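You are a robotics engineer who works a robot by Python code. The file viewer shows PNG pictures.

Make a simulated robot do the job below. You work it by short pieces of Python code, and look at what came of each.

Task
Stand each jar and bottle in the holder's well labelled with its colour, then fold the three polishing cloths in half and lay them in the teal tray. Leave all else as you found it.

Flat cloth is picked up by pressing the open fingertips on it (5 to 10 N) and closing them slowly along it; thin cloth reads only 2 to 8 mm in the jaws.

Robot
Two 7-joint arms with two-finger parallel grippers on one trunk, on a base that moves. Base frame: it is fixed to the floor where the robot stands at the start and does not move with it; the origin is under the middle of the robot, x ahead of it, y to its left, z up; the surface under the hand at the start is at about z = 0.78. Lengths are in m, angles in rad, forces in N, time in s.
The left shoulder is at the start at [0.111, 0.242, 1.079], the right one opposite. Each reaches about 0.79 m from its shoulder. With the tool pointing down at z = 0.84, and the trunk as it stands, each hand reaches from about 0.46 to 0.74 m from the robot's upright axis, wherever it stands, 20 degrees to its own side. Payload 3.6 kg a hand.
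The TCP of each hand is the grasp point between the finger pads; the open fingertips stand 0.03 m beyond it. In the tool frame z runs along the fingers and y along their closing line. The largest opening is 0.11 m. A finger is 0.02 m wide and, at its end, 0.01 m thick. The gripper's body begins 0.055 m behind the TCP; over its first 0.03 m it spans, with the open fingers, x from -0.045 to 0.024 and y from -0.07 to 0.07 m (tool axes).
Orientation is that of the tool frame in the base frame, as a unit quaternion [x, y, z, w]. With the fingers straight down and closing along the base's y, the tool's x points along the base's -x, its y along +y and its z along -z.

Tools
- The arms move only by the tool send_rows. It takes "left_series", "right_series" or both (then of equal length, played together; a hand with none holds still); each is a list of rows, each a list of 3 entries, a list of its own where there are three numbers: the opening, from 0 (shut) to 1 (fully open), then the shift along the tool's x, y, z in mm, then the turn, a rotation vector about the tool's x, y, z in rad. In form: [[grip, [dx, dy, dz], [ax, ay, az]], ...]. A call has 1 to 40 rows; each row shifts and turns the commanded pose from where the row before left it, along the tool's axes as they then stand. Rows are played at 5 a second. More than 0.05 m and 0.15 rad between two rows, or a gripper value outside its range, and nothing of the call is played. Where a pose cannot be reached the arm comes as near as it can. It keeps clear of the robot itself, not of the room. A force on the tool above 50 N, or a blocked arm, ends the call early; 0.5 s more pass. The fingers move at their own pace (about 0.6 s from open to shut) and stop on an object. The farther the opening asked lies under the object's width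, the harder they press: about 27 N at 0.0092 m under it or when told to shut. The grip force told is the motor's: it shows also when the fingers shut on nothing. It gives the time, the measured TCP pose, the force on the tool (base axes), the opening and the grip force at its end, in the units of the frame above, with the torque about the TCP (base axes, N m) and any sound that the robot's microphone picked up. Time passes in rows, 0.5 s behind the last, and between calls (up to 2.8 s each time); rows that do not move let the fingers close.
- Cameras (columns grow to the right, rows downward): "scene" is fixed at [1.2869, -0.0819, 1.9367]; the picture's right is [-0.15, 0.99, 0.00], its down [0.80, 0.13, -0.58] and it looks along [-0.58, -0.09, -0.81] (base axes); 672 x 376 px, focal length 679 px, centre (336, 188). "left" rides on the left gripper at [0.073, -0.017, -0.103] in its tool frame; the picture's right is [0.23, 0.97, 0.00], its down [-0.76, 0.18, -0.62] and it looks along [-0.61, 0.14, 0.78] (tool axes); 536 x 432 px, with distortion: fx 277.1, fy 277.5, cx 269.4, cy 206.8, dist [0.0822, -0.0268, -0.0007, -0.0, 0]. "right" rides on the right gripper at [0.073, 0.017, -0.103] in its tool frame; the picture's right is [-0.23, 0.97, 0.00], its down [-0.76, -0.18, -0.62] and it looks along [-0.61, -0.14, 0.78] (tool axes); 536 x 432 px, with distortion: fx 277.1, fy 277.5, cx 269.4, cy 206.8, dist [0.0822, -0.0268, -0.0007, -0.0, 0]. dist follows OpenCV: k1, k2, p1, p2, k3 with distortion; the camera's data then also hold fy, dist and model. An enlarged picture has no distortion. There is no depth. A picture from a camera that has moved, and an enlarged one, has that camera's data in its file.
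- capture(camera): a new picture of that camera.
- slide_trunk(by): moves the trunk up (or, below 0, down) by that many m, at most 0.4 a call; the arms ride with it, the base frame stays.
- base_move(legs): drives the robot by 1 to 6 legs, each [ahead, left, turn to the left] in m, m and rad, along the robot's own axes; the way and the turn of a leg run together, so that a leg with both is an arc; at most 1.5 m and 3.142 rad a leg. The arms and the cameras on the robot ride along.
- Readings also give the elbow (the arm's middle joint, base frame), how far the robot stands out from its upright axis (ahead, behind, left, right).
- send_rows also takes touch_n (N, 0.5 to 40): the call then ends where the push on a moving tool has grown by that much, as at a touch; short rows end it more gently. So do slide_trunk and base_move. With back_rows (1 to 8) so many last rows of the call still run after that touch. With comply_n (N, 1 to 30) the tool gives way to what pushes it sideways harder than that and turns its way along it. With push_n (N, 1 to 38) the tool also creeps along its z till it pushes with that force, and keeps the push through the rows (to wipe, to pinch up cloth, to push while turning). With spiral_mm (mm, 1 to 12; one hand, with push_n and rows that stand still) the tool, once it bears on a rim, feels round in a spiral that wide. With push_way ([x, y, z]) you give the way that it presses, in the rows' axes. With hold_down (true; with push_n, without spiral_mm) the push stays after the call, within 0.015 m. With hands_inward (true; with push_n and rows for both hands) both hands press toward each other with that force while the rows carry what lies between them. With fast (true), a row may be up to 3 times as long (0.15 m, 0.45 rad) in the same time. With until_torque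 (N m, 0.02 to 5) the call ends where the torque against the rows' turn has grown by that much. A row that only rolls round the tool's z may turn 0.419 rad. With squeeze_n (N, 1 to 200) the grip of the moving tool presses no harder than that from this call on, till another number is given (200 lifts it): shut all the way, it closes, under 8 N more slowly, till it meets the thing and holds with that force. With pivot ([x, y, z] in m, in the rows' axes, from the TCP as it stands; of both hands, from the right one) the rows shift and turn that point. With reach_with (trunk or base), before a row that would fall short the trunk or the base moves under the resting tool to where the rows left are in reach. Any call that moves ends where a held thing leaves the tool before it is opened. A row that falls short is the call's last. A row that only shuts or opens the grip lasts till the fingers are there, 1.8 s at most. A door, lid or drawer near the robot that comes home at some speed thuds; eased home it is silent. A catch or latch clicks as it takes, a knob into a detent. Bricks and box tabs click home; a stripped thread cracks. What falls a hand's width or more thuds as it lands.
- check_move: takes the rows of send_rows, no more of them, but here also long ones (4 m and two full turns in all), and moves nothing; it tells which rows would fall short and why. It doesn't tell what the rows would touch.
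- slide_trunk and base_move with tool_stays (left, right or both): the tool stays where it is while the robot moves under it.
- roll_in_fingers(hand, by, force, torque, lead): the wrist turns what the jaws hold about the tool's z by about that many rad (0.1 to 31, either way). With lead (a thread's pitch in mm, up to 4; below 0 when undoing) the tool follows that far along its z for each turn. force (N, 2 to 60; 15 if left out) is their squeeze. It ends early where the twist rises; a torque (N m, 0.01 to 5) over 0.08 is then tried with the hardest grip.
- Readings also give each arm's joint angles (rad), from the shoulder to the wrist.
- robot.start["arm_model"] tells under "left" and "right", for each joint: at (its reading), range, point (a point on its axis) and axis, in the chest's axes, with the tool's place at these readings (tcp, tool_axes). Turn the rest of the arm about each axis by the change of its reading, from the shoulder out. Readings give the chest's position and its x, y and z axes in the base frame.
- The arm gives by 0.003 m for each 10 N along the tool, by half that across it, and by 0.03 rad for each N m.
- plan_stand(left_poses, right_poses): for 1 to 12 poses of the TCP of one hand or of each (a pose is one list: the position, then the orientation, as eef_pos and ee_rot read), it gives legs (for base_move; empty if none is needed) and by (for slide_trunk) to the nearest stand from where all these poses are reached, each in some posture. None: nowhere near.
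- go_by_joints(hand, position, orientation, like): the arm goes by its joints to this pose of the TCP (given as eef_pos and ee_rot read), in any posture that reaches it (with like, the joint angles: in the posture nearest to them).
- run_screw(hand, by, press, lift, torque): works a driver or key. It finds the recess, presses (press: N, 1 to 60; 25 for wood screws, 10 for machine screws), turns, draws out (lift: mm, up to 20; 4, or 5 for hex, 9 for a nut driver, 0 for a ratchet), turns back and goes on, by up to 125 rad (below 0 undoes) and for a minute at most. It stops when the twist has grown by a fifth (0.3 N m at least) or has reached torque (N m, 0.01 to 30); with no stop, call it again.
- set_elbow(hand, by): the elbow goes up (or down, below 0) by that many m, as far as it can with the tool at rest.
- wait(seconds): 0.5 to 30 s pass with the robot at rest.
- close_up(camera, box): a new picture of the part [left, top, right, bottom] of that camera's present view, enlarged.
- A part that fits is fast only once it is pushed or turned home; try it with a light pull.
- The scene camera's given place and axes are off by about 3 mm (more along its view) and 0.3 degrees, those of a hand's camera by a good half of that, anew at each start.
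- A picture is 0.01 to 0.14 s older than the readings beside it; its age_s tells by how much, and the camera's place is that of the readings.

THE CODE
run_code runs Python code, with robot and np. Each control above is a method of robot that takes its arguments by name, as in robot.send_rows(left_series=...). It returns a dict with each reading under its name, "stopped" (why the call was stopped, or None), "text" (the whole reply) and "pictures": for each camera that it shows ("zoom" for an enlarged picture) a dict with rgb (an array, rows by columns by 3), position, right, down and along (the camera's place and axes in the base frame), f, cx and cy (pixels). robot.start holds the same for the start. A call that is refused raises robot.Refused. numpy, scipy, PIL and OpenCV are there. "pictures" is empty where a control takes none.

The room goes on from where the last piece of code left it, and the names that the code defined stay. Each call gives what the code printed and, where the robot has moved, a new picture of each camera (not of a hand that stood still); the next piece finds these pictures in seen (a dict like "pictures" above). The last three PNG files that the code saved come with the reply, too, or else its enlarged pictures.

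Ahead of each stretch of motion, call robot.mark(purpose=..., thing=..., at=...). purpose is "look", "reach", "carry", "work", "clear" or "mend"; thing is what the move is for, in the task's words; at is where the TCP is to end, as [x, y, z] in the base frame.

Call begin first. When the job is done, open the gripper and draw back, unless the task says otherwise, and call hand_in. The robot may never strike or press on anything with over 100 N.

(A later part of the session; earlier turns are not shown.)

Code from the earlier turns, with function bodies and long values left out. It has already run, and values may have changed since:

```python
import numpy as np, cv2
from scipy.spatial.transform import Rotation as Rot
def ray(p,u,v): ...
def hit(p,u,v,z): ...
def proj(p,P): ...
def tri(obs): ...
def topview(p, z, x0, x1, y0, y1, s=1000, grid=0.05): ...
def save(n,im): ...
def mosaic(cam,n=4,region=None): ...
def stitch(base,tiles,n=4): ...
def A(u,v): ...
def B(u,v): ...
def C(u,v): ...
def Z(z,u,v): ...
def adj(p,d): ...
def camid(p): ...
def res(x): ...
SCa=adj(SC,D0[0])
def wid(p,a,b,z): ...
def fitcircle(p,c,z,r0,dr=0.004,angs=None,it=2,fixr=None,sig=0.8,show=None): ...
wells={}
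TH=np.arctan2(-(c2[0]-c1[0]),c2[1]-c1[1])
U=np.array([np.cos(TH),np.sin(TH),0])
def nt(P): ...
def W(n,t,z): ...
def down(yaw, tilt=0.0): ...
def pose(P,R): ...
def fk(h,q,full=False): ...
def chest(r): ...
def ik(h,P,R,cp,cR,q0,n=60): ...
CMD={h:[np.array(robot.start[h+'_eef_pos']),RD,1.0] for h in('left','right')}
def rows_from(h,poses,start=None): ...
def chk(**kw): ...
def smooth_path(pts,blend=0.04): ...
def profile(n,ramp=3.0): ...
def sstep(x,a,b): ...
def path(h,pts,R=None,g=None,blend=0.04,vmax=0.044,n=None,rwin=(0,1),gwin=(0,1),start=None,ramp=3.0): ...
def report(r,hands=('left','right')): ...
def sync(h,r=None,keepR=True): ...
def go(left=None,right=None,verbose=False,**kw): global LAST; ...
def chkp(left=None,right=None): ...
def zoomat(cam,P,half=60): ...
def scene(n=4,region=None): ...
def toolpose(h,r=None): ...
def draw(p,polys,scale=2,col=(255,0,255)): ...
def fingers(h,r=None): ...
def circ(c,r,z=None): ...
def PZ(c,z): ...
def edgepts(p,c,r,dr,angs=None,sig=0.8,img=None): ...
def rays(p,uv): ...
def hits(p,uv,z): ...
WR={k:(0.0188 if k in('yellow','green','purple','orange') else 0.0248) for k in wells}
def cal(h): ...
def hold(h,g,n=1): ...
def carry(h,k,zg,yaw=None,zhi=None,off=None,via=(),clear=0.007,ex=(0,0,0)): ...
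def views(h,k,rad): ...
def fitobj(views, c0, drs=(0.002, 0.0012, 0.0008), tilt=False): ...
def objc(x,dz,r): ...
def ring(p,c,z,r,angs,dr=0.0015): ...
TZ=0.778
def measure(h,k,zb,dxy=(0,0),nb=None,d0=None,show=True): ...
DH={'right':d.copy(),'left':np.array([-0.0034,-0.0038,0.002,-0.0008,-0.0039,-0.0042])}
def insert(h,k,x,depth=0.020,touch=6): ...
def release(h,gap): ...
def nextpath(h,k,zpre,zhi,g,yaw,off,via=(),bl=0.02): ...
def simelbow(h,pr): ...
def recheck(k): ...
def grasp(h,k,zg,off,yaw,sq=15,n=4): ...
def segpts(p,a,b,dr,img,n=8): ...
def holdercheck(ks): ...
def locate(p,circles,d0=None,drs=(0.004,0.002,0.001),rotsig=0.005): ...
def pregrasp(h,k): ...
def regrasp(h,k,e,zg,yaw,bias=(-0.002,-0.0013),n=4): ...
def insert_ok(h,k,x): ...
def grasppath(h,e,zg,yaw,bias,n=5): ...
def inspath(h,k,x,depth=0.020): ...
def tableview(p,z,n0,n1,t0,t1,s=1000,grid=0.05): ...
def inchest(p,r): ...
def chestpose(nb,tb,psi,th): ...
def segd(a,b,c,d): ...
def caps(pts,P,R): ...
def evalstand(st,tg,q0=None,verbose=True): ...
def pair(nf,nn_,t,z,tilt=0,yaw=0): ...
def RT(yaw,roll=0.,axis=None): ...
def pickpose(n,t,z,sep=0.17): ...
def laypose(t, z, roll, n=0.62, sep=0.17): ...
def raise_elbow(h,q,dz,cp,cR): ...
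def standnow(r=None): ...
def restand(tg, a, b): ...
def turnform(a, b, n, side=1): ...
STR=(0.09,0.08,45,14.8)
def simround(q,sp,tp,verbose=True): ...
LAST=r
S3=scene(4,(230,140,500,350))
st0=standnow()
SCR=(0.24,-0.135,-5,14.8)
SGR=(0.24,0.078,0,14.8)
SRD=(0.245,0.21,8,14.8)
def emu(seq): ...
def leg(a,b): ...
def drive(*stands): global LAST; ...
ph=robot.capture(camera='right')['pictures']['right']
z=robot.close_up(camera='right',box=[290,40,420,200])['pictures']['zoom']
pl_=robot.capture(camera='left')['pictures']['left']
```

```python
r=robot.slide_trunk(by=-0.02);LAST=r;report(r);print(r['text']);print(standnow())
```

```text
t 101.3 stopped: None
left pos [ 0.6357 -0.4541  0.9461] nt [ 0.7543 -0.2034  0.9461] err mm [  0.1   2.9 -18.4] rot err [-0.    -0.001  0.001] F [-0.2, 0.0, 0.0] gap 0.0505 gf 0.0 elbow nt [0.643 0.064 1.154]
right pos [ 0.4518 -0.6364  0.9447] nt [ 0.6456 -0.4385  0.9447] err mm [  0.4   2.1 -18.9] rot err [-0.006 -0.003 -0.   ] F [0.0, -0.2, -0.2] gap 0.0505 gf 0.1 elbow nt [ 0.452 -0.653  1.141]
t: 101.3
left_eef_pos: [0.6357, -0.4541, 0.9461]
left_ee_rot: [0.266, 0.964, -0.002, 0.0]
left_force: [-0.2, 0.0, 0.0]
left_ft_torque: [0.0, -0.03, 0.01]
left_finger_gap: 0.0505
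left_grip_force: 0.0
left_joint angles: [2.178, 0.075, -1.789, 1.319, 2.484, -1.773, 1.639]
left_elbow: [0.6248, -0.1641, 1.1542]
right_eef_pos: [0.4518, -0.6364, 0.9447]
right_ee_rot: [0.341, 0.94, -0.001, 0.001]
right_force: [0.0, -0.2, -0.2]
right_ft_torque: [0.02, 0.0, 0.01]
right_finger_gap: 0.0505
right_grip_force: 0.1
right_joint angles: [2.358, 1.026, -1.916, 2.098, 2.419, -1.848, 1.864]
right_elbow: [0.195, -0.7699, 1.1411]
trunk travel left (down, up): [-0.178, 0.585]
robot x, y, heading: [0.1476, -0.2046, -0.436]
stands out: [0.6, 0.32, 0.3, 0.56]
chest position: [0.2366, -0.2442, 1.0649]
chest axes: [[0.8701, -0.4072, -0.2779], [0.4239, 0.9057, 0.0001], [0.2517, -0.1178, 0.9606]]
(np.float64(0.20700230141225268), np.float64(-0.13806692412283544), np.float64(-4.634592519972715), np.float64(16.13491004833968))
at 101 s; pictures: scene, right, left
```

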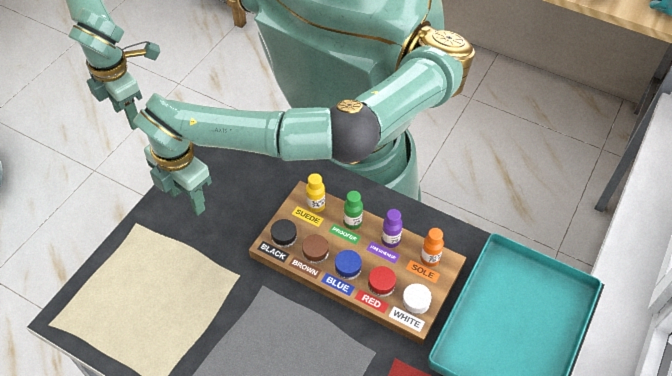

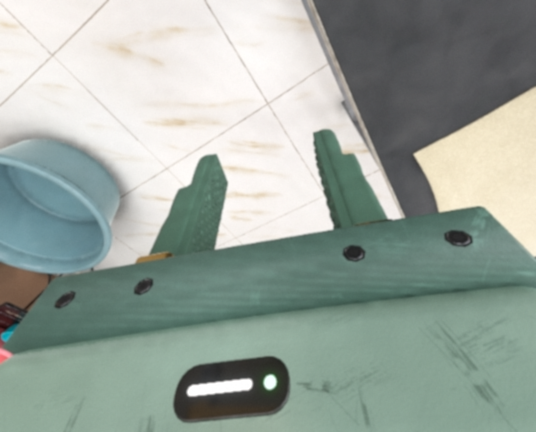

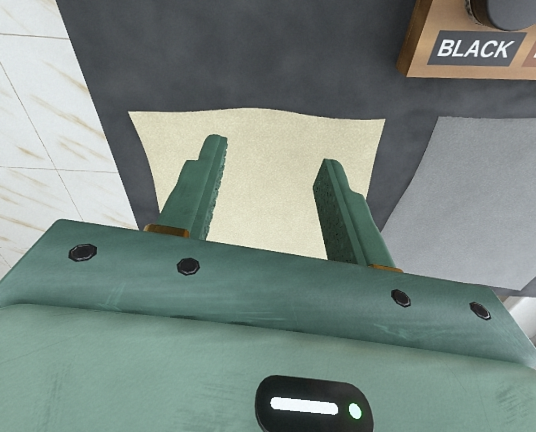

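```python
def chestpose(nb,tb,psi,th=None):
    c,R_=chest(LAST);th=np.arcsin(-R_[2,0]);Rz=Rot.from_euler('z',TH+np.radians(psi))
    return W(nb,tb,0)+Rz.apply([0.361*np.sin(th),0,c[2]]),(Rz*Rot.from_euler('y',th)).as_matrix()
for h in CMD: sync(h,keepR=False)
# cloth outline from the scene camera
Sx=scene(4,(0,200,260,376));tv=tableview(Sx,TZ+0.002,0.75,1.06,-0.37,-0.07,s=2000,grid=0)
m=(tv.astype(int).sum(2)>480)
for t in(-0.33,-0.302,-0.26,-0.217,-0.18,-0.132,-0.105):
    c=int((t+0.37)*2000);i=np.where(m[:,c])[0];print(t,0.75+i.min()/2000,0.75+i.max()/2000,'mid',0.75+(i.min()+i.max())/4000)
i=np.where(m[int((0.905-.75)*2000)])[0];print('t edges',-0.37+i.min()/2000,-0.37+i.max()/2000)
SCR=(0.238,-0.115,-6)
evalstand(SCR,pickpose(0.905,-0.217,0.808))
r=drive(SCR)
```

```text
-0.33 0.7845 1.035 mid 0.9097500000000001
-0.302 0.783 1.0305 mid 0.90675
-0.26 0.779 1.028 mid 0.9035
-0.217 0.775 1.0295 mid 0.90225
-0.18 0.778 1.028 mid 0.903
-0.132 0.7825 1.0285 mid 0.9055
-0.105 0.7815 1.0135 mid 0.8975
t edges -0.34099999999999997 -0.08700000000000002
   left err 0.0002 q [ 1.72  0.02 -1.52  0.73  2.02 -1.82 -0.18] elbow [0.687 0.058 1.02 ] ext 0.581
   right err 0.0001 q [ 1.71  0.13 -1.47  0.74  2.   -1.84 -0.5 ] elbow [ 0.638 -0.413  1.018] ext 0.581
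   arm gap 0.08
legs [[ 0.029  0.026 -0.024]] stand [ 0.24   -0.1141 -6.0804 16.1826]
t 102.3 stopped: None
left pos [ 0.6682 -0.4561  0.9452] nt [ 0.7854 -0.194   0.9452] err mm [-0.2 -0.6 -0.9] rot err [-0.    -0.    -0.002] F [0.1, 0.0, 0.0] gap 0.0505 gf 0.1 elbow nt [0.68  0.076 1.154]
right pos [ 0.4798 -0.6334  0.9442] nt [ 0.6708 -0.4259  0.9442] err mm [-0.2 -0.3 -0.5] rot err [-0.001  0.003 -0.   ] F [0.2, -0.1, -0.2] gap 0.0505 gf 0.0 elbow nt [ 0.471 -0.637  1.141]
['trunk travel left (down, up): [-0.178, 0.585]', 'robot x, y, heading: [0.1839, -0.1924, -0.466]', 'stands out: [0.6, 0.33, 0.3, 0.56]']
at 102 s; pictures: scene, right, left, 366_zoom.png, 367_zoom.png, 368_zoom.png
```

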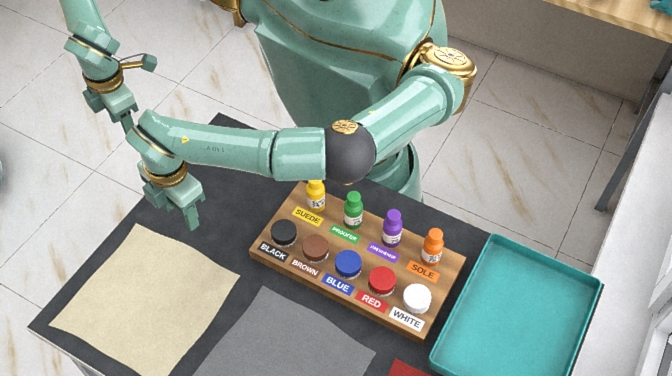

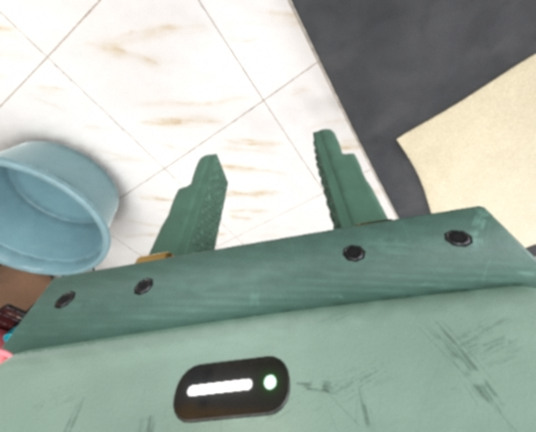

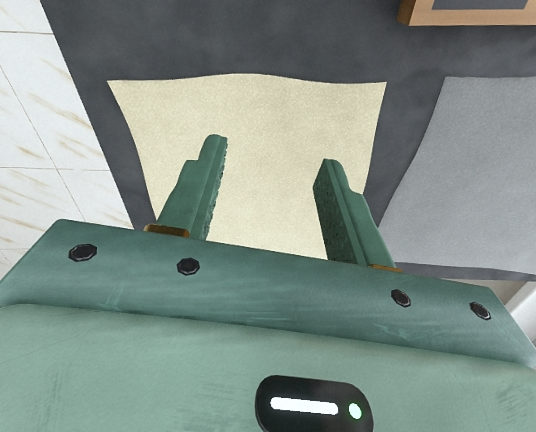

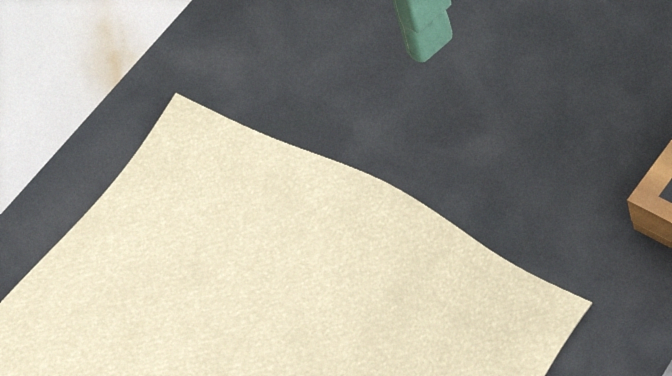

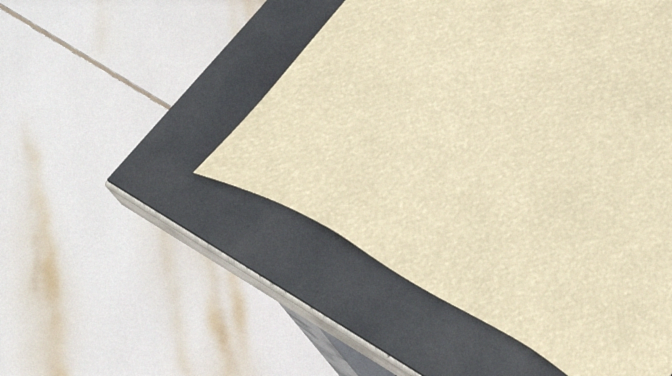

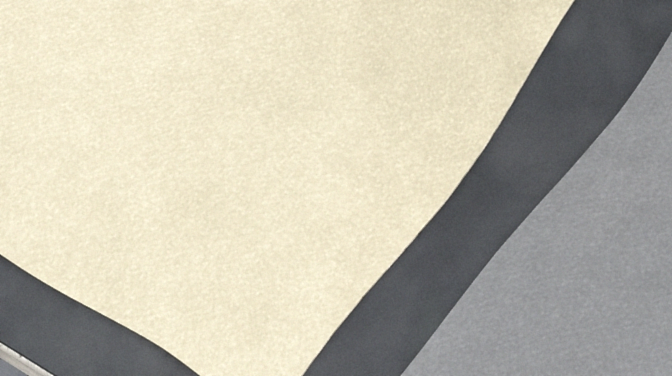

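```python
def topinch(nl,nr,t,z,sep=0.176,g=0.6,zvia=0.90,yawl=-90,yawr=90):
    tg={'left':(W(nl,t+sep/2,z),RT(yawl)),'right':(W(nr,t-sep/2,z),RT(yawr))}
    mk=lambda h,n:path(h,[PZ(tg[h][0],zvia),tg[h][0]],R=tg[h][1],g=g,blend=0.06,rwin=(0,0.9),gwin=(0,0.7),n=n)
    n=max(len(mk(h,None)) for h in CMD);return mk('left',n),mk('right',n)
pl,pr=topinch(0.9055,0.907,-0.215,0.822)
t=chkp(pl,pr);print(len(pl),t,simelbow('left',pl)[-1],simelbow('right',pr)[-1]);assert t.startswith('every')
CUR='cream polishing cloth'
robot.mark(purpose='reach',thing=CUR,at=list(PZ(pr[-1][0],0.808)))
r=go(pl,pr)
za=zoomat('scene',W(0.905,-0.215,0.80),100);save('a.png',draw(za,fingers('left')+fingers('right')+[np.array([W(0.906,-0.36,TZ),W(0.906,-0.07,TZ)])]))
```

```text
19 every row is in reach [0.6925 0.0683 1.0271] [ 0.6404 -0.4155  1.0233]
t 106.5 stopped: None
left pos [ 0.8037 -0.4352  0.8223] nt [ 0.9051 -0.1271  0.8223] err mm [-0.4  0.1  0.3] rot err [-0.001  0.002  0.001] F [0.1, -0.1, 0.0] gap 0.0665 gf 0.0 elbow nt [0.69  0.068 1.025]
right pos [ 0.7426 -0.6003  0.8215] nt [ 0.9055 -0.3031  0.8215] err mm [-1.4  0.4 -0.5] rot err [ 0.003 -0.001 -0.004] F [0.0, -0.2, -0.3] gap 0.0655 gf 0.1 elbow nt [ 0.639 -0.417  1.021]
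["left joints allow a turn about the tool's z of: [2.793, -3.316]", "right joints allow a turn about the tool's z of: [3.84, -2.443]"]
at 106 s; pictures: scene, right, left, a.png
```

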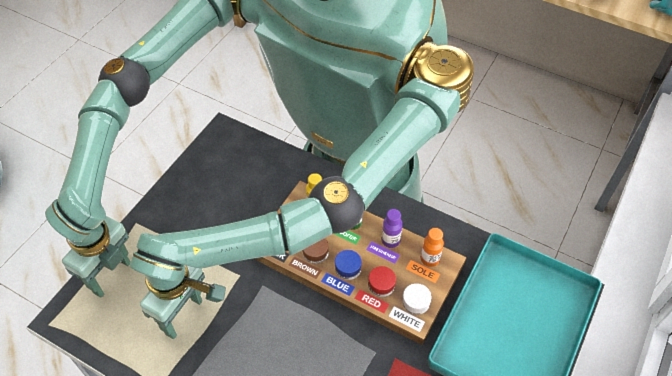

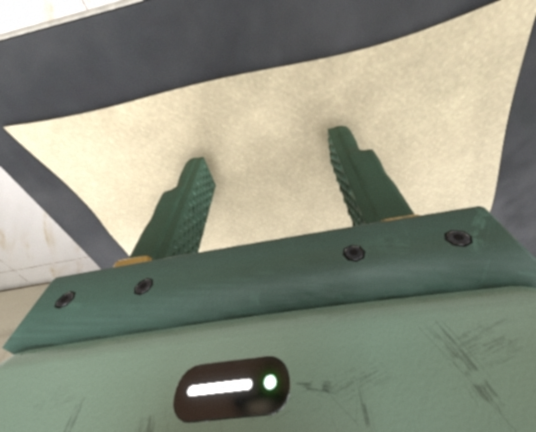

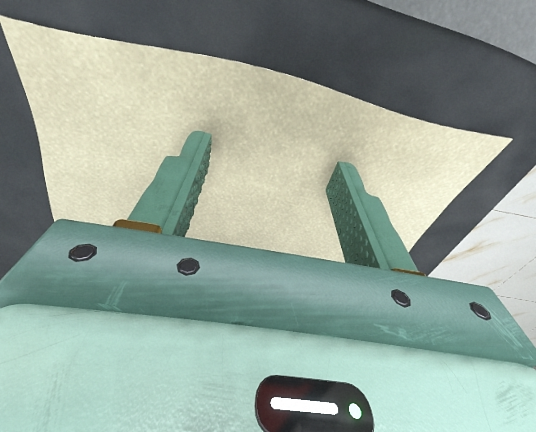

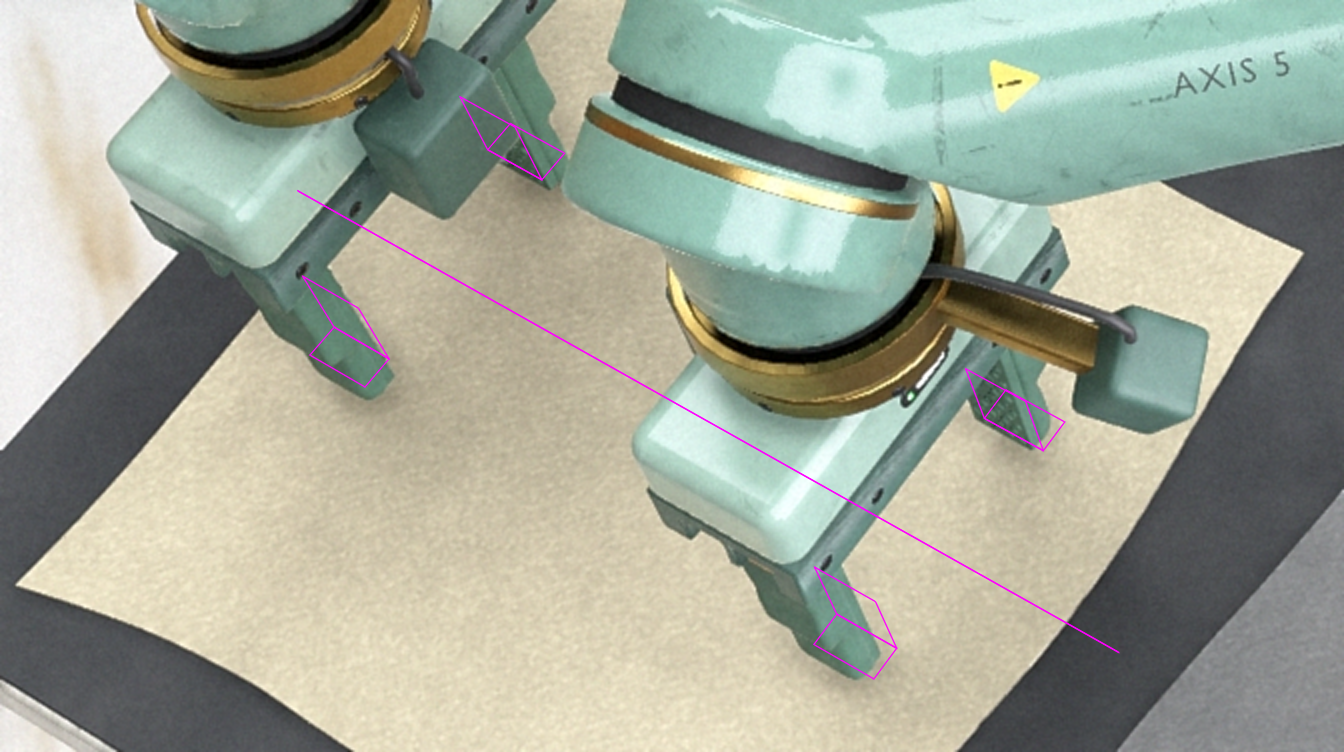

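```python
for h in CMD: sync(h)
robot.mark(purpose='reach',thing=CUR,at=list(PZ(CMD['right'][0],0.808)))
P={h:[(CMD[h][0]-[0,0,dz],CMD[h][1],CMD[h][2]) for dz in(0.003,0.005,0.005,0.005,0.005,0.005)] for h in CMD}
r=go(P['left'],P['right'],push_n=7)
for h in CMD: sync(h)
print(r['left_ft_torque'],r['right_ft_torque'])
```

```text
t 108.3 stopped: None
left pos [ 0.803  -0.435   0.8096] nt [ 0.9044 -0.1271  0.8096] err mm [-0.7  0.2 -7.7] rot err [-0.002  0.003 -0.001] F [-0.1, -0.2, 7.6] gap 0.0655 gf 0.2 elbow nt [0.69  0.065 1.018]
right pos [ 0.7428 -0.6004  0.8131] nt [ 0.9057 -0.3031  0.8131] err mm [ 0.2 -0.1 -3.4] rot err [-0.002 -0.001 -0.004] F [-1.1, 0.1, 7.1] gap 0.0655 gf 0.0 elbow nt [ 0.639 -0.414  1.016]
["left joints allow a turn about the tool's z of: [2.793, -3.316]", "right joints allow a turn about the tool's z of: [3.665, -2.443]"]
[0.1, 0.1, 0.02] [0.03, 0.08, -0.02]
at 108 s; pictures: scene, right, left
```

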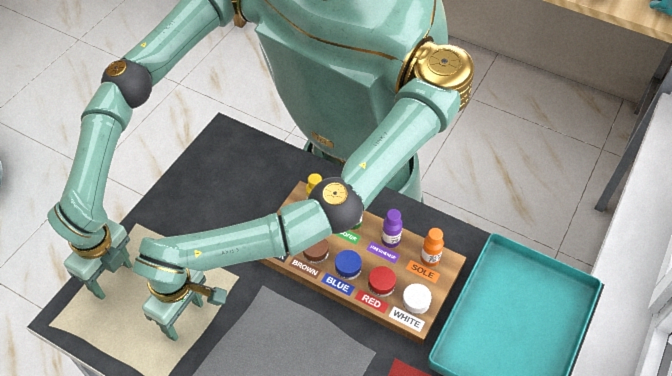

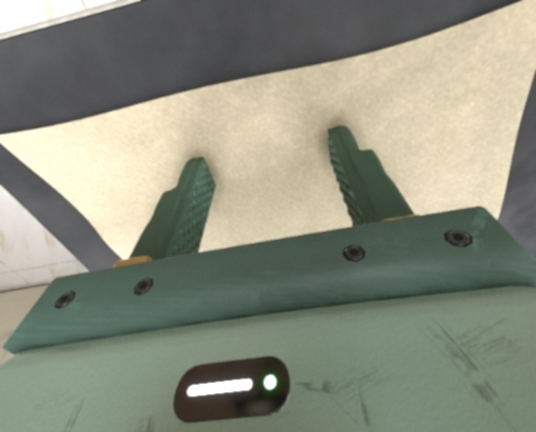

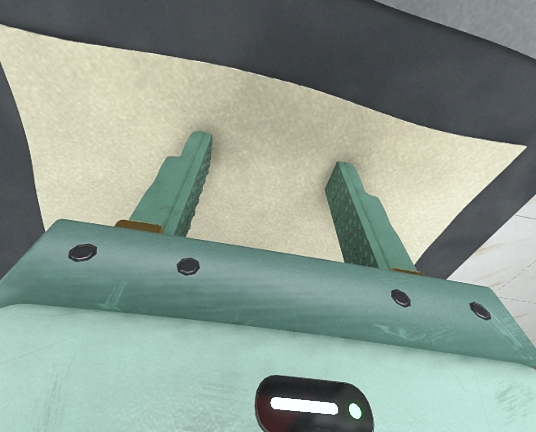

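```python
def closeslow(n=12,push=7):
    P={h:[(CMD[h][0],CMD[h][1],g) for g in list(np.linspace(CMD[h][2],0,n+1)[1:])+[0,0]] for h in CMD}
    r=go(P['left'],P['right'],push_n=push,squeeze_n=200)
    for h in CMD: sync(h)
    return r
robot.mark(purpose='work',thing=CUR,at=list(CMD['right'][0]))
r=closeslow()
za=zoomat('scene',W(0.905,-0.215,0.80),100);save('a.png',draw(za,[]))
```

```text
t 118.3 stopped: None
left pos [ 0.8019 -0.4359  0.8098] nt [ 0.9036 -0.1283  0.8098] err mm [-1.1 -0.9  0.2] rot err [-0.006 -0.002 -0.001] F [-1.6, -1.2, 7.9] gap 0.0032 gf 11.0 elbow nt [0.69  0.067 1.017]
right pos [ 0.7426 -0.6     0.8127] nt [ 0.9054 -0.3028  0.8127] err mm [-0.2  0.4 -0.4] rot err [0.002 0.001 0.004] F [1.0, 1.6, 5.6] gap 0.0029 gf 26.8 elbow nt [ 0.638 -0.413  1.016]
["left joints allow a turn about the tool's z of: [2.793, -3.316]", "right joints allow a turn about the tool's z of: [3.665, -2.443]"]
at 118 s; pictures: scene, right, left, a.png
```

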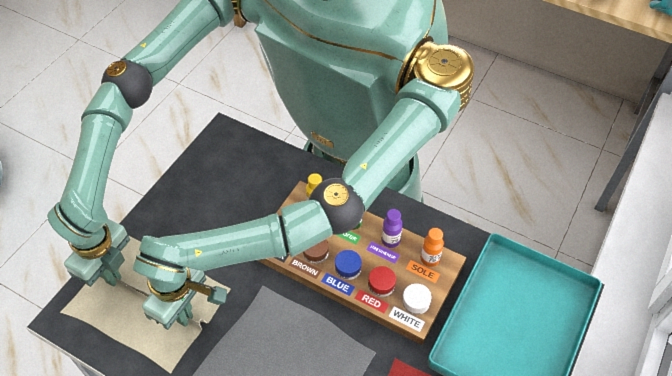

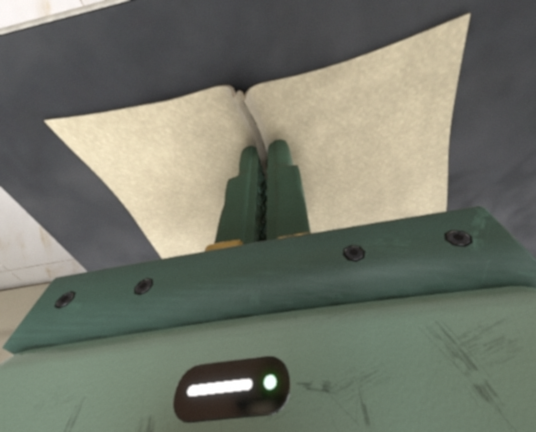

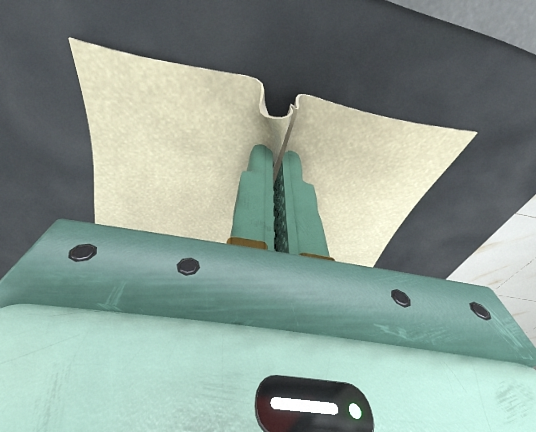

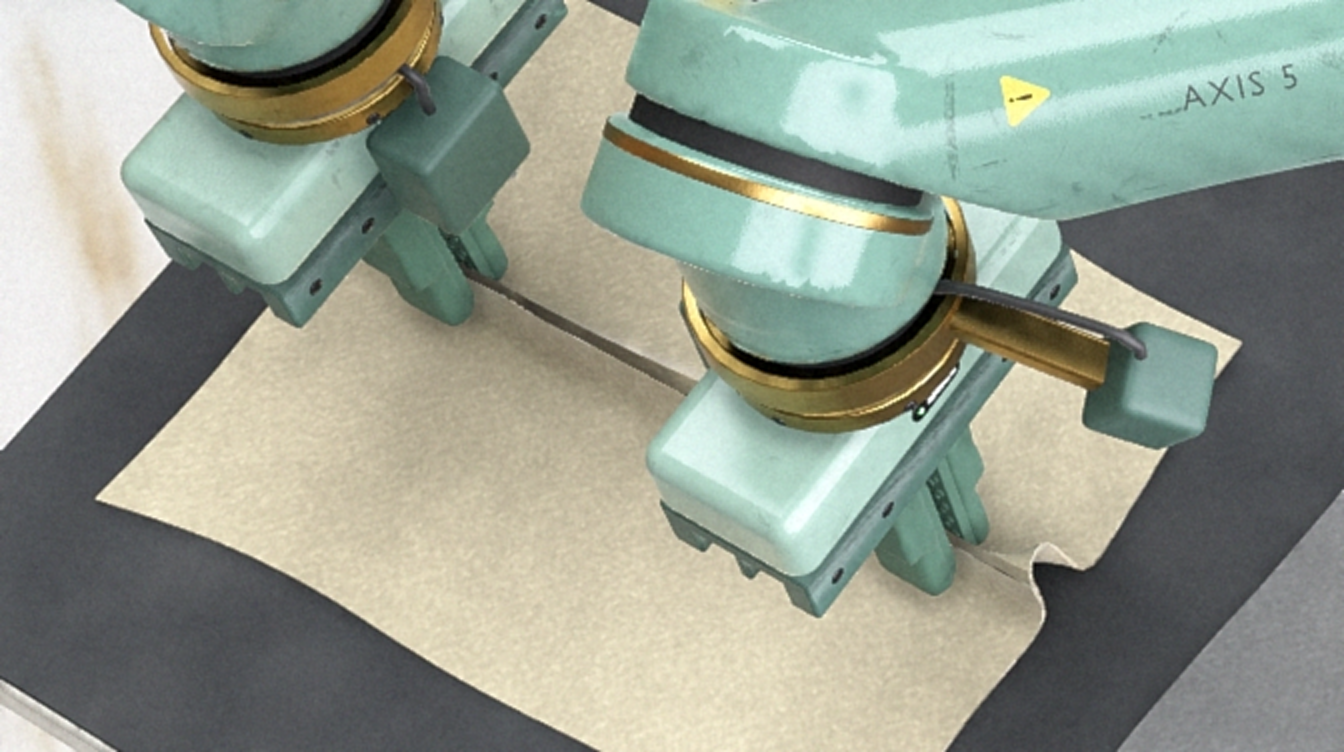

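```python
a=robot.close_up(camera='left',box=[220,70,340,200])['pictures']['zoom'];b=robot.close_up(camera='right',box=[200,70,320,200])['pictures']['zoom']
save('a.png',np.hstack([a['rgb'],b['rgb']]))
z=zoomat('scene',W(0.905,-0.12,0.79),40);save('b.png',draw(z,[],1.5))
z=zoomat('scene',W(0.905,-0.28,0.79),40);save('c.png',draw(z,[],1.5))
```

```text
at 118 s; pictures: a.png, b.png, c.png
```

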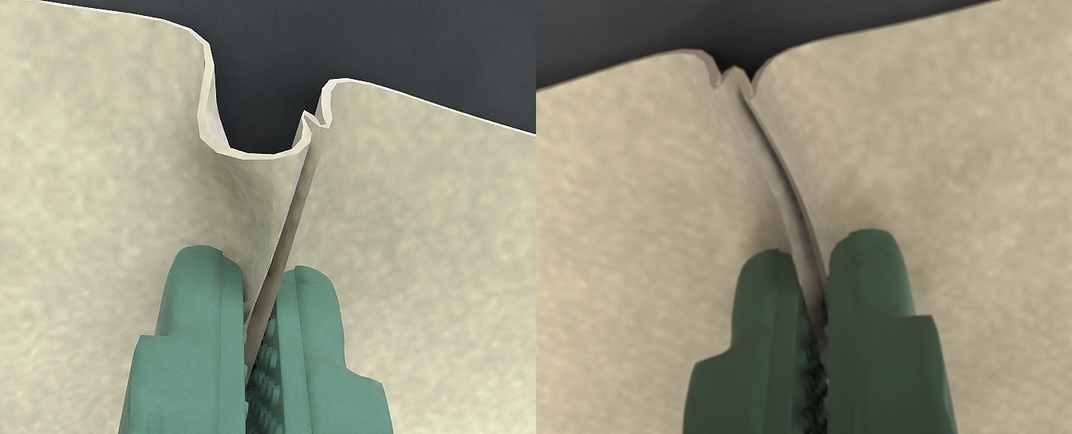

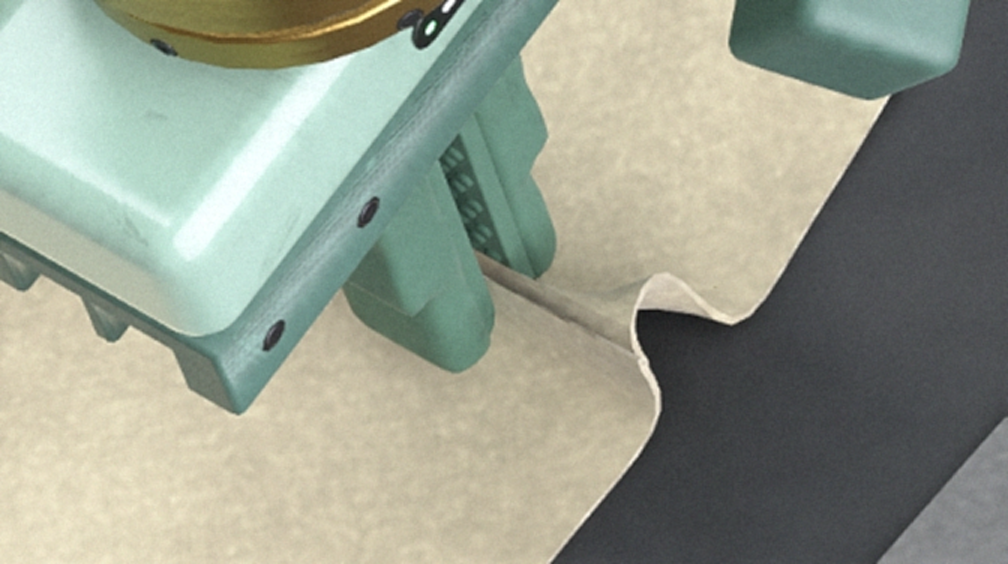

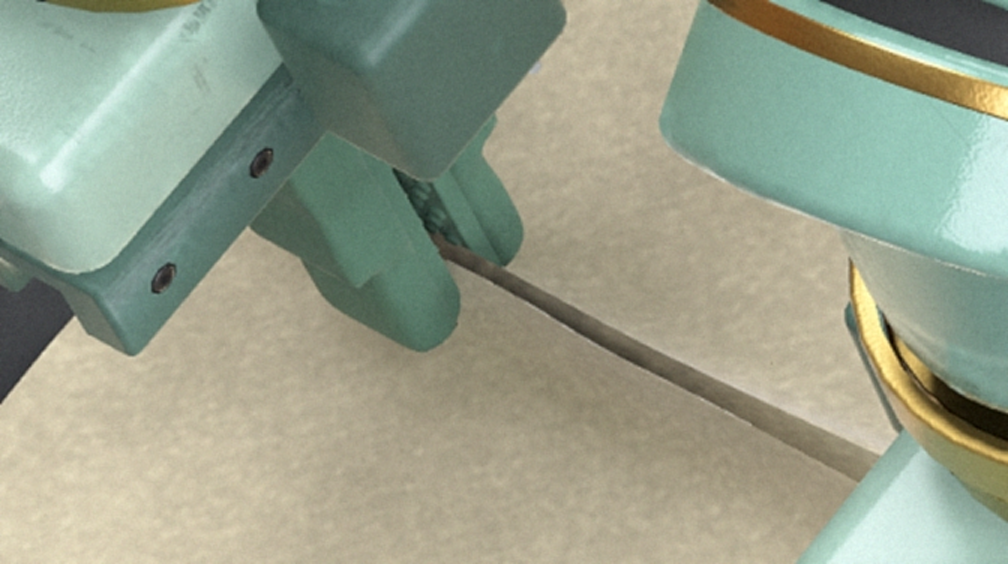

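```python
def form(): return {h:(CMD[h][0].copy(),CMD[h][1]) for h in CMD}
def toposes(fs,g=None): return tuple([(f[h][0],f[h][1],CMD[h][2] if g is None else (g[i] if np.ndim(g) else g)) for i,f in enumerate(fs)] for h in('left','right'))
f0=form();f1={h:(f0[h][0]+[0,0,0.135]-0.005*U,f0[h][1]) for h in f0}
pl,pr=toposes(turnform(f0,f1,profile(9,3)))
robot.mark(purpose='work',thing=CUR,at=list(pr[-1][0]))
r=go(pl,pr)
za=zoomat('scene',W(0.905,-0.215,0.87),100);save('a.png',draw(za,[]))
```

```text
t 120.5 stopped: None
left pos [ 0.7985 -0.434   0.9417] nt [ 0.8998 -0.1277  0.9417] err mm [ 1.3  0.2 -3.1] rot err [-0.006 -0.002  0.001] F [-0.9, -2.7, -0.3] gap 0.0032 gf 10.9 elbow nt [0.693 0.071 1.087]
right pos [ 0.7383 -0.5978  0.9432] nt [ 0.9006 -0.3023  0.9432] err mm [ 0.4  0.5 -4.5] rot err [0.005 0.003 0.004] F [1.0, 2.7, -0.5] gap 0.0029 gf 27.5 elbow nt [ 0.64  -0.418  1.083]
["left joints allow a turn about the tool's z of: [3.316, -3.316]", "right joints allow a turn about the tool's z of: [3.665, -2.967]"]
at 122 s; pictures: scene, right, left, a.png
```

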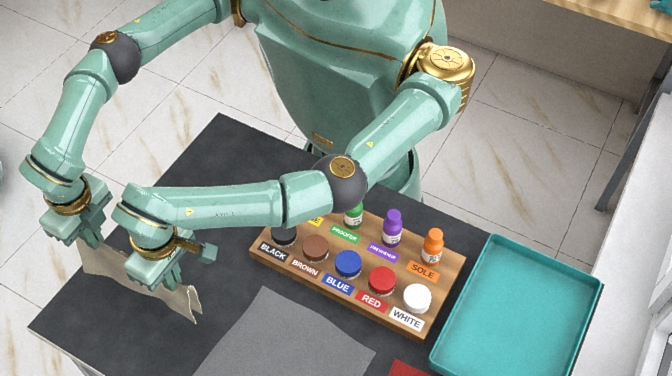

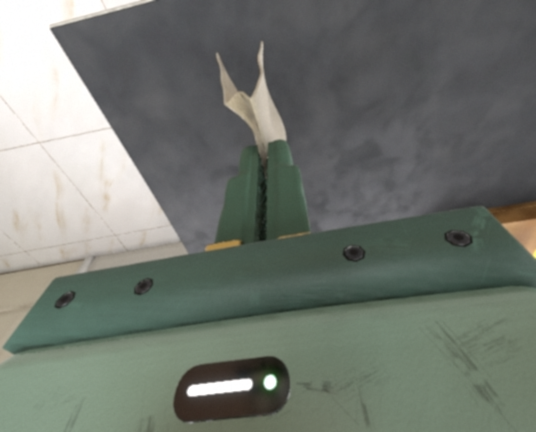

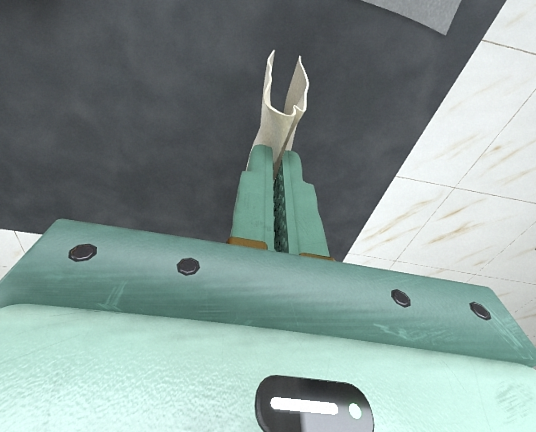

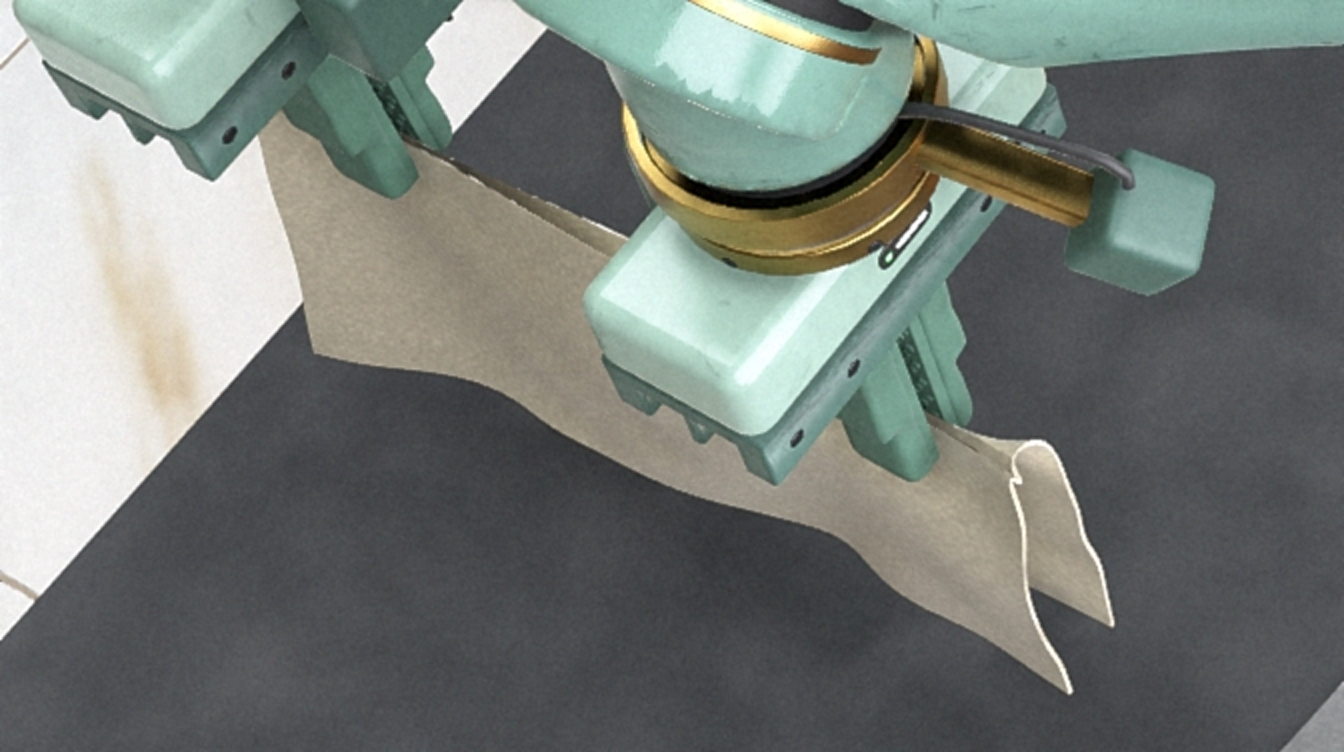

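```python
def Zs(u,v): return (za,(u+.5)/2-.5,(v+.5)/2-.5)
pL=seen['left'];pR=seen['right']
print('left end corners',[nt(tri([Zs(*a),(pL,*b)])[0]) for a,b in(((1070,693),(300,56)),((1112,626),(273,50)))])
print('right end corner',nt(tri([Zs(314,353),(pR,218,53)])[0]),'tips z',[LAST[h+'_eef_pos'][2]-.03 for h in CMD])
from scipy.interpolate import PchipInterpolator
def laypath(tf,zf,L,sep,n=0.62,r0=25,r1=15,zhi=1.015,N=16,drag=0.02):
    # fingertips: from high over the tray, down till the hem touches, then sideways and down to the floor zf
    t0=tf+L+drag
    K=np.array([[t0-0.005,zhi,20],[t0+0.008,zf+L+0.045,r0],[t0,zf+L,r0],[t0-0.04,zf+L-0.016,r0],[t0-0.085,zf+L-0.052,(r0+r1)/2],[tf,zf+0.010,r1]])
    s=np.r_[0,np.cumsum(np.linalg.norm(np.diff(K[:,:2],axis=0),axis=1)*[0.6,0.8,1,1,1])];f=PchipInterpolator(s/s[-1],K)
    return [laypose(*f(x),n=n,sep=sep) for x in np.r_[0,profile(N,3)]]
sep=np.linalg.norm(CMD['left'][0]-CMD['right'][0])-0.003;print(sep)
st0=standnow()
lp=laypath(0.348,0.782,0.095,sep)
for STR in[(0.085,0.065,43),(0.08,0.07,44)]:
    hi=restand(lp[0],STR,st0)
    seq=[(f,st0) for f in turnform(form(),hi,[.25,.5,.75,1])]+[(f,STR) for f in lp[2::2]]
    print(STR,emu(seq))
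    q=None
    for f in turnform(form(),hi,[.25,.5,.75,1]): q=evalstand(st0,f,q,False)
    for i in(0,7,16): q=evalstand(STR,lp[i],q)
```

```text
left end corners [array([ 0.914 , -0.0912,  0.8217]), array([ 0.8943, -0.0911,  0.8261])]
right end corner [ 0.931  -0.3424  0.8084] tips z [0.9117, 0.9132]
0.1715099137585025
(0.085, 0.065, 43) every row is in reach
   left err 0.0 q [ 2.3  -0.13 -1.73  1.    2.5  -2.19  1.09] elbow [0.258 0.461 1.188] ext 0.555
   right err 0.0001 q [ 1.96  0.24 -1.08  0.78  2.07 -2.07 -1.17] elbow [0.595 0.141 1.107] ext 0.577
   arm gap 0.068
   left err 0.0 q [ 2.07 -0.12 -1.84  1.19  2.15 -1.96  1.18] elbow [0.272 0.48  1.118] ext 0.529
   right err 0.0 q [ 1.63  0.4  -1.06  1.1   1.8  -1.69 -1.27] elbow [0.618 0.098 1.007] ext 0.542
   arm gap 0.074
   left err 0.0 q [ 1.91 -0.27 -1.84  1.18  2.1  -1.81  1.27] elbow [0.296 0.443 1.068] ext 0.531
   right err 0.0 q [ 1.47  0.67 -1.13  1.42  1.82 -1.75 -1.18] elbow [0.635 0.012 0.973] ext 0.493
   arm gap 0.076
(0.08, 0.07, 44) every row is in reach
   left err 0.0 q [ 2.29 -0.2  -1.71  0.92  2.49 -2.2   1.07] elbow [0.256 0.453 1.184] ext 0.563
   right err 0.0001 q [ 1.95  0.3  -1.07  0.83  2.08 -2.08 -1.15] elbow [0.598 0.141 1.104] ext 0.573
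   arm gap 0.069
   left err 0.0 q [ 2.06 -0.18 -1.84  1.13  2.15 -1.96  1.15] elbow [0.269 0.473 1.115] ext 0.538
   right err 0.0 q [ 1.61  0.45 -1.04  1.14  1.8  -1.71 -1.27] elbow [0.618 0.098 1.004] ext 0.537
   arm gap 0.074
   left err 0.0 q [ 1.9  -0.32 -1.84  1.11  2.1  -1.81  1.24] elbow [0.291 0.436 1.066] ext 0.541
   right err 0.0 q [ 1.45  0.71 -1.1   1.44  1.83 -1.76 -1.19] elbow [0.632 0.013 0.972] ext 0.489
   arm gap 0.076
at 122 s; pictures: scene
```

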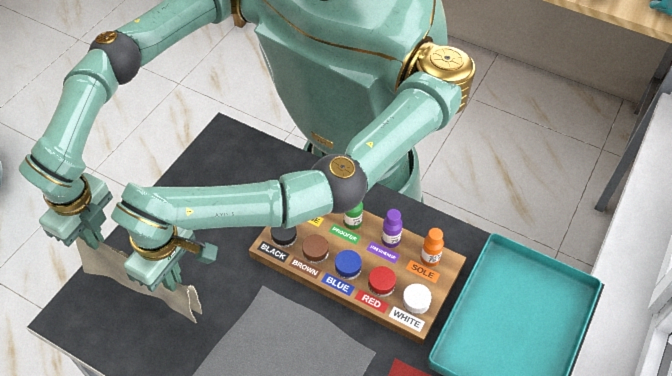

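```python
STR=(0.082,0.068,44)
for h in CMD: sync(h,keepR=True)
sep=np.linalg.norm(CMD['left'][0]-CMD['right'][0])-0.0025
lp=laypath(0.348,0.782,0.095,sep)
hi=restand(lp[0],STR,st0)
pl,pr=toposes(turnform(form(),hi,profile(12,3)))
t=chkp(pl,pr);assert t.startswith('every'),t
robot.mark(purpose='carry',thing=CUR,at=list(lp[-1]['right'][0]))
r=go(pl,pr)
assert not r['stopped'] and min(r['left_finger_gap'],r['right_finger_gap'])>0.002
r=drive(STR)
za=zoomat('scene',W(0.62,0.42,0.9),110);save('a.png',draw(za,[]))
```

```text
t 124.8 stopped: None
left pos [ 0.6938 -0.4905  1.0423] nt [ 0.8214 -0.2173  1.0423] err mm [ 0.8 -0.1 -0.9] rot err [-0.002 -0.    -0.002] F [0.9, -1.7, -0.4] gap 0.0032 gf 11.1 elbow nt [0.647 0.001 1.184]
right pos [ 0.7509 -0.6534  1.0435] nt [ 0.9318 -0.35    1.0435] err mm [ 0.4 -0.8  0.3] rot err [-0.003  0.004 -0.006] F [-0.6, 2.1, -0.1] gap 0.0029 gf 26.8 elbow nt [ 0.626 -0.463  1.108]
["left joints allow a turn about the tool's z of: [4.538, -2.269]", "right joints allow a turn about the tool's z of: [4.538, -1.92]"]
legs [[-0.092  0.232  0.874]] stand [ 0.0814  0.0688 44.4453 16.1528]
t 127.9 stopped: None
left pos [0.6553 0.2386 1.0423] nt [0.5307 0.4525 1.0423] err mm [ 0.5  0.2 -0.9] rot err [-0.    -0.001 -0.004] F [1.6, -0.3, -0.2] gap 0.0032 gf 11.1 elbow nt [0.252 0.458 1.184]
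right pos [0.8174 0.1793 1.0431] nt [0.7033 0.4535 1.0431] err mm [ 0.9 -0.3 -0.1] rot err [0.001 0.004 0.003] F [-1.8, 0.9, 0.0] gap 0.0029 gf 27.5 elbow nt [0.598 0.145 1.107]
['trunk travel left (down, up): [-0.178, 0.585]', 'robot x, y, heading: [0.1002, 0.0355, 0.416]', 'stands out: [0.75, 0.32, 0.3, 0.38]']
at 129 s; pictures: scene, right, left, a.png
```

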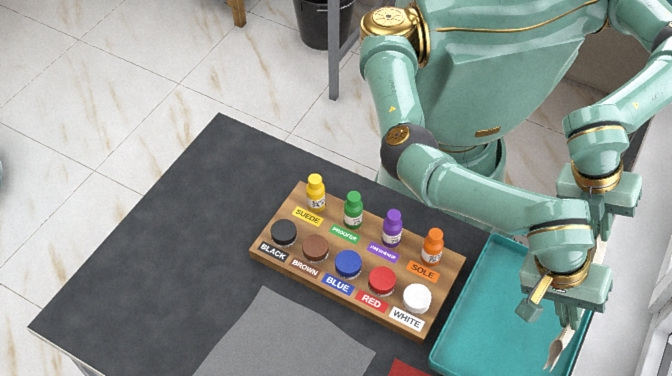

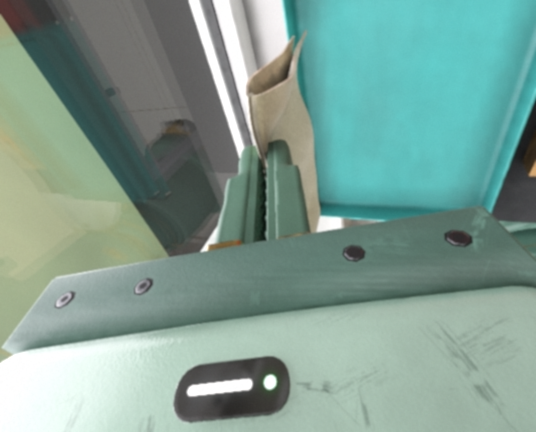

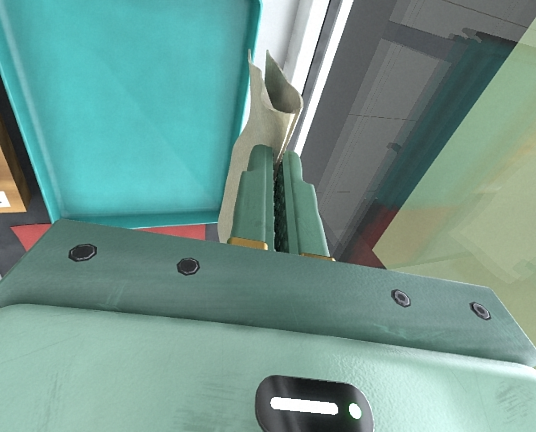

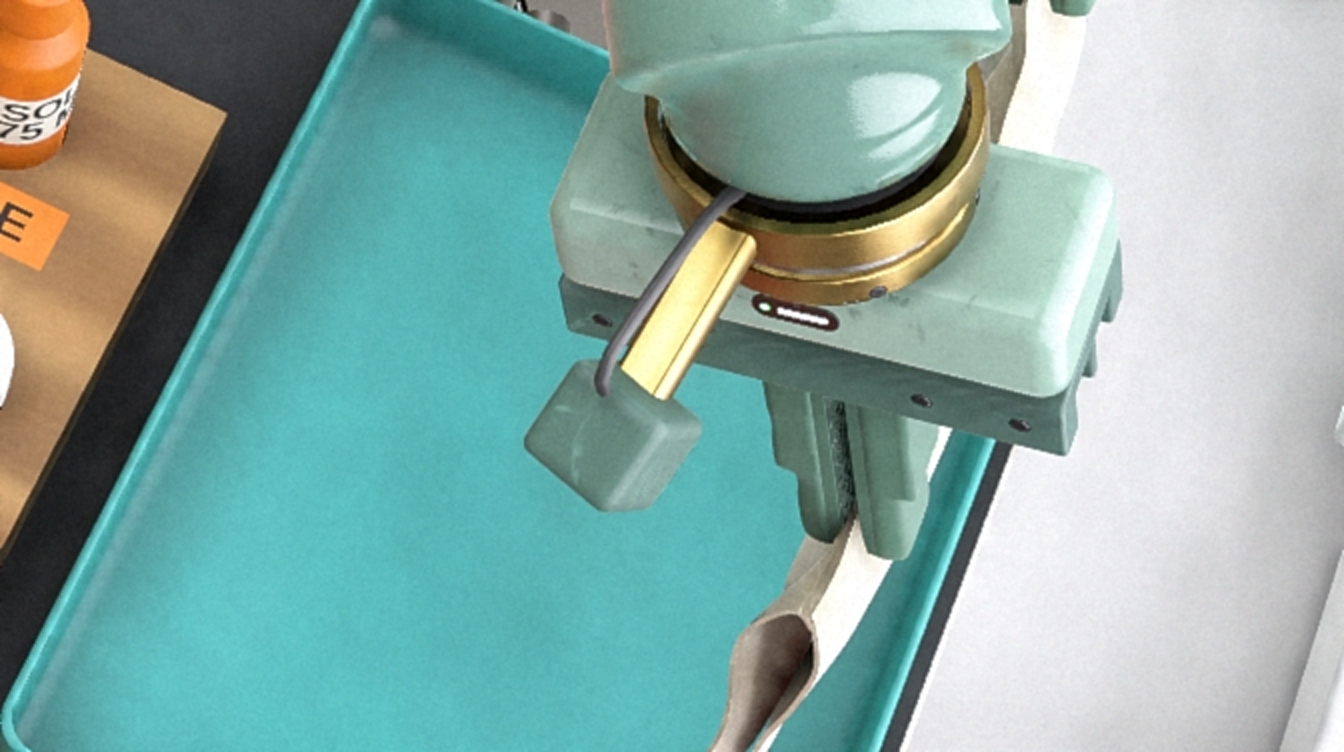

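```python
sep-=0.001
lp=laypath(0.348,0.782,0.095,sep,N=18)
pl,pr=toposes(lp[1:])
t=chkp(pl,pr);eb=simelbow('right',pr);print(t,eb[-1],eb[:,2].min(),simelbow('left',pl)[:,1].max());assert t.startswith('every') and eb[:,2].min()>0.965
robot.mark(purpose='carry',thing=CUR,at=list(lp[-1]['right'][0]))
r=go(pl,pr)
za=zoomat('scene',W(0.62,0.40,0.8),110);save('a.png',draw(za,[]))
```

```text
every row is in reach [0.6359 0.0115 0.9763] 0.9762635228058347 0.47475791971101583
t 132.8 stopped: None
left pos [0.6193 0.1316 0.8213] nt [0.5343 0.3396 0.8213] err mm [-0.4 -0.5  0.3] rot err [ 0.    -0.005 -0.007] F [0.1, 0.1, 0.2] gap 0.0032 gf 11.0 elbow nt [0.29  0.437 1.065]
right pos [0.7795 0.072  0.8206] nt [0.7052 0.3397 0.8206] err mm [-0.4 -0.4 -0.4] rot err [0.004 0.003 0.005] F [0.0, 0.2, 0.2] gap 0.0029 gf 27.0 elbow nt [0.635 0.011 0.972]
["left joints allow a turn about the tool's z of: [4.363, -1.92]", "right joints allow a turn about the tool's z of: [4.189, -1.745]"]
at 133 s; pictures: scene, right, left, a.png
```

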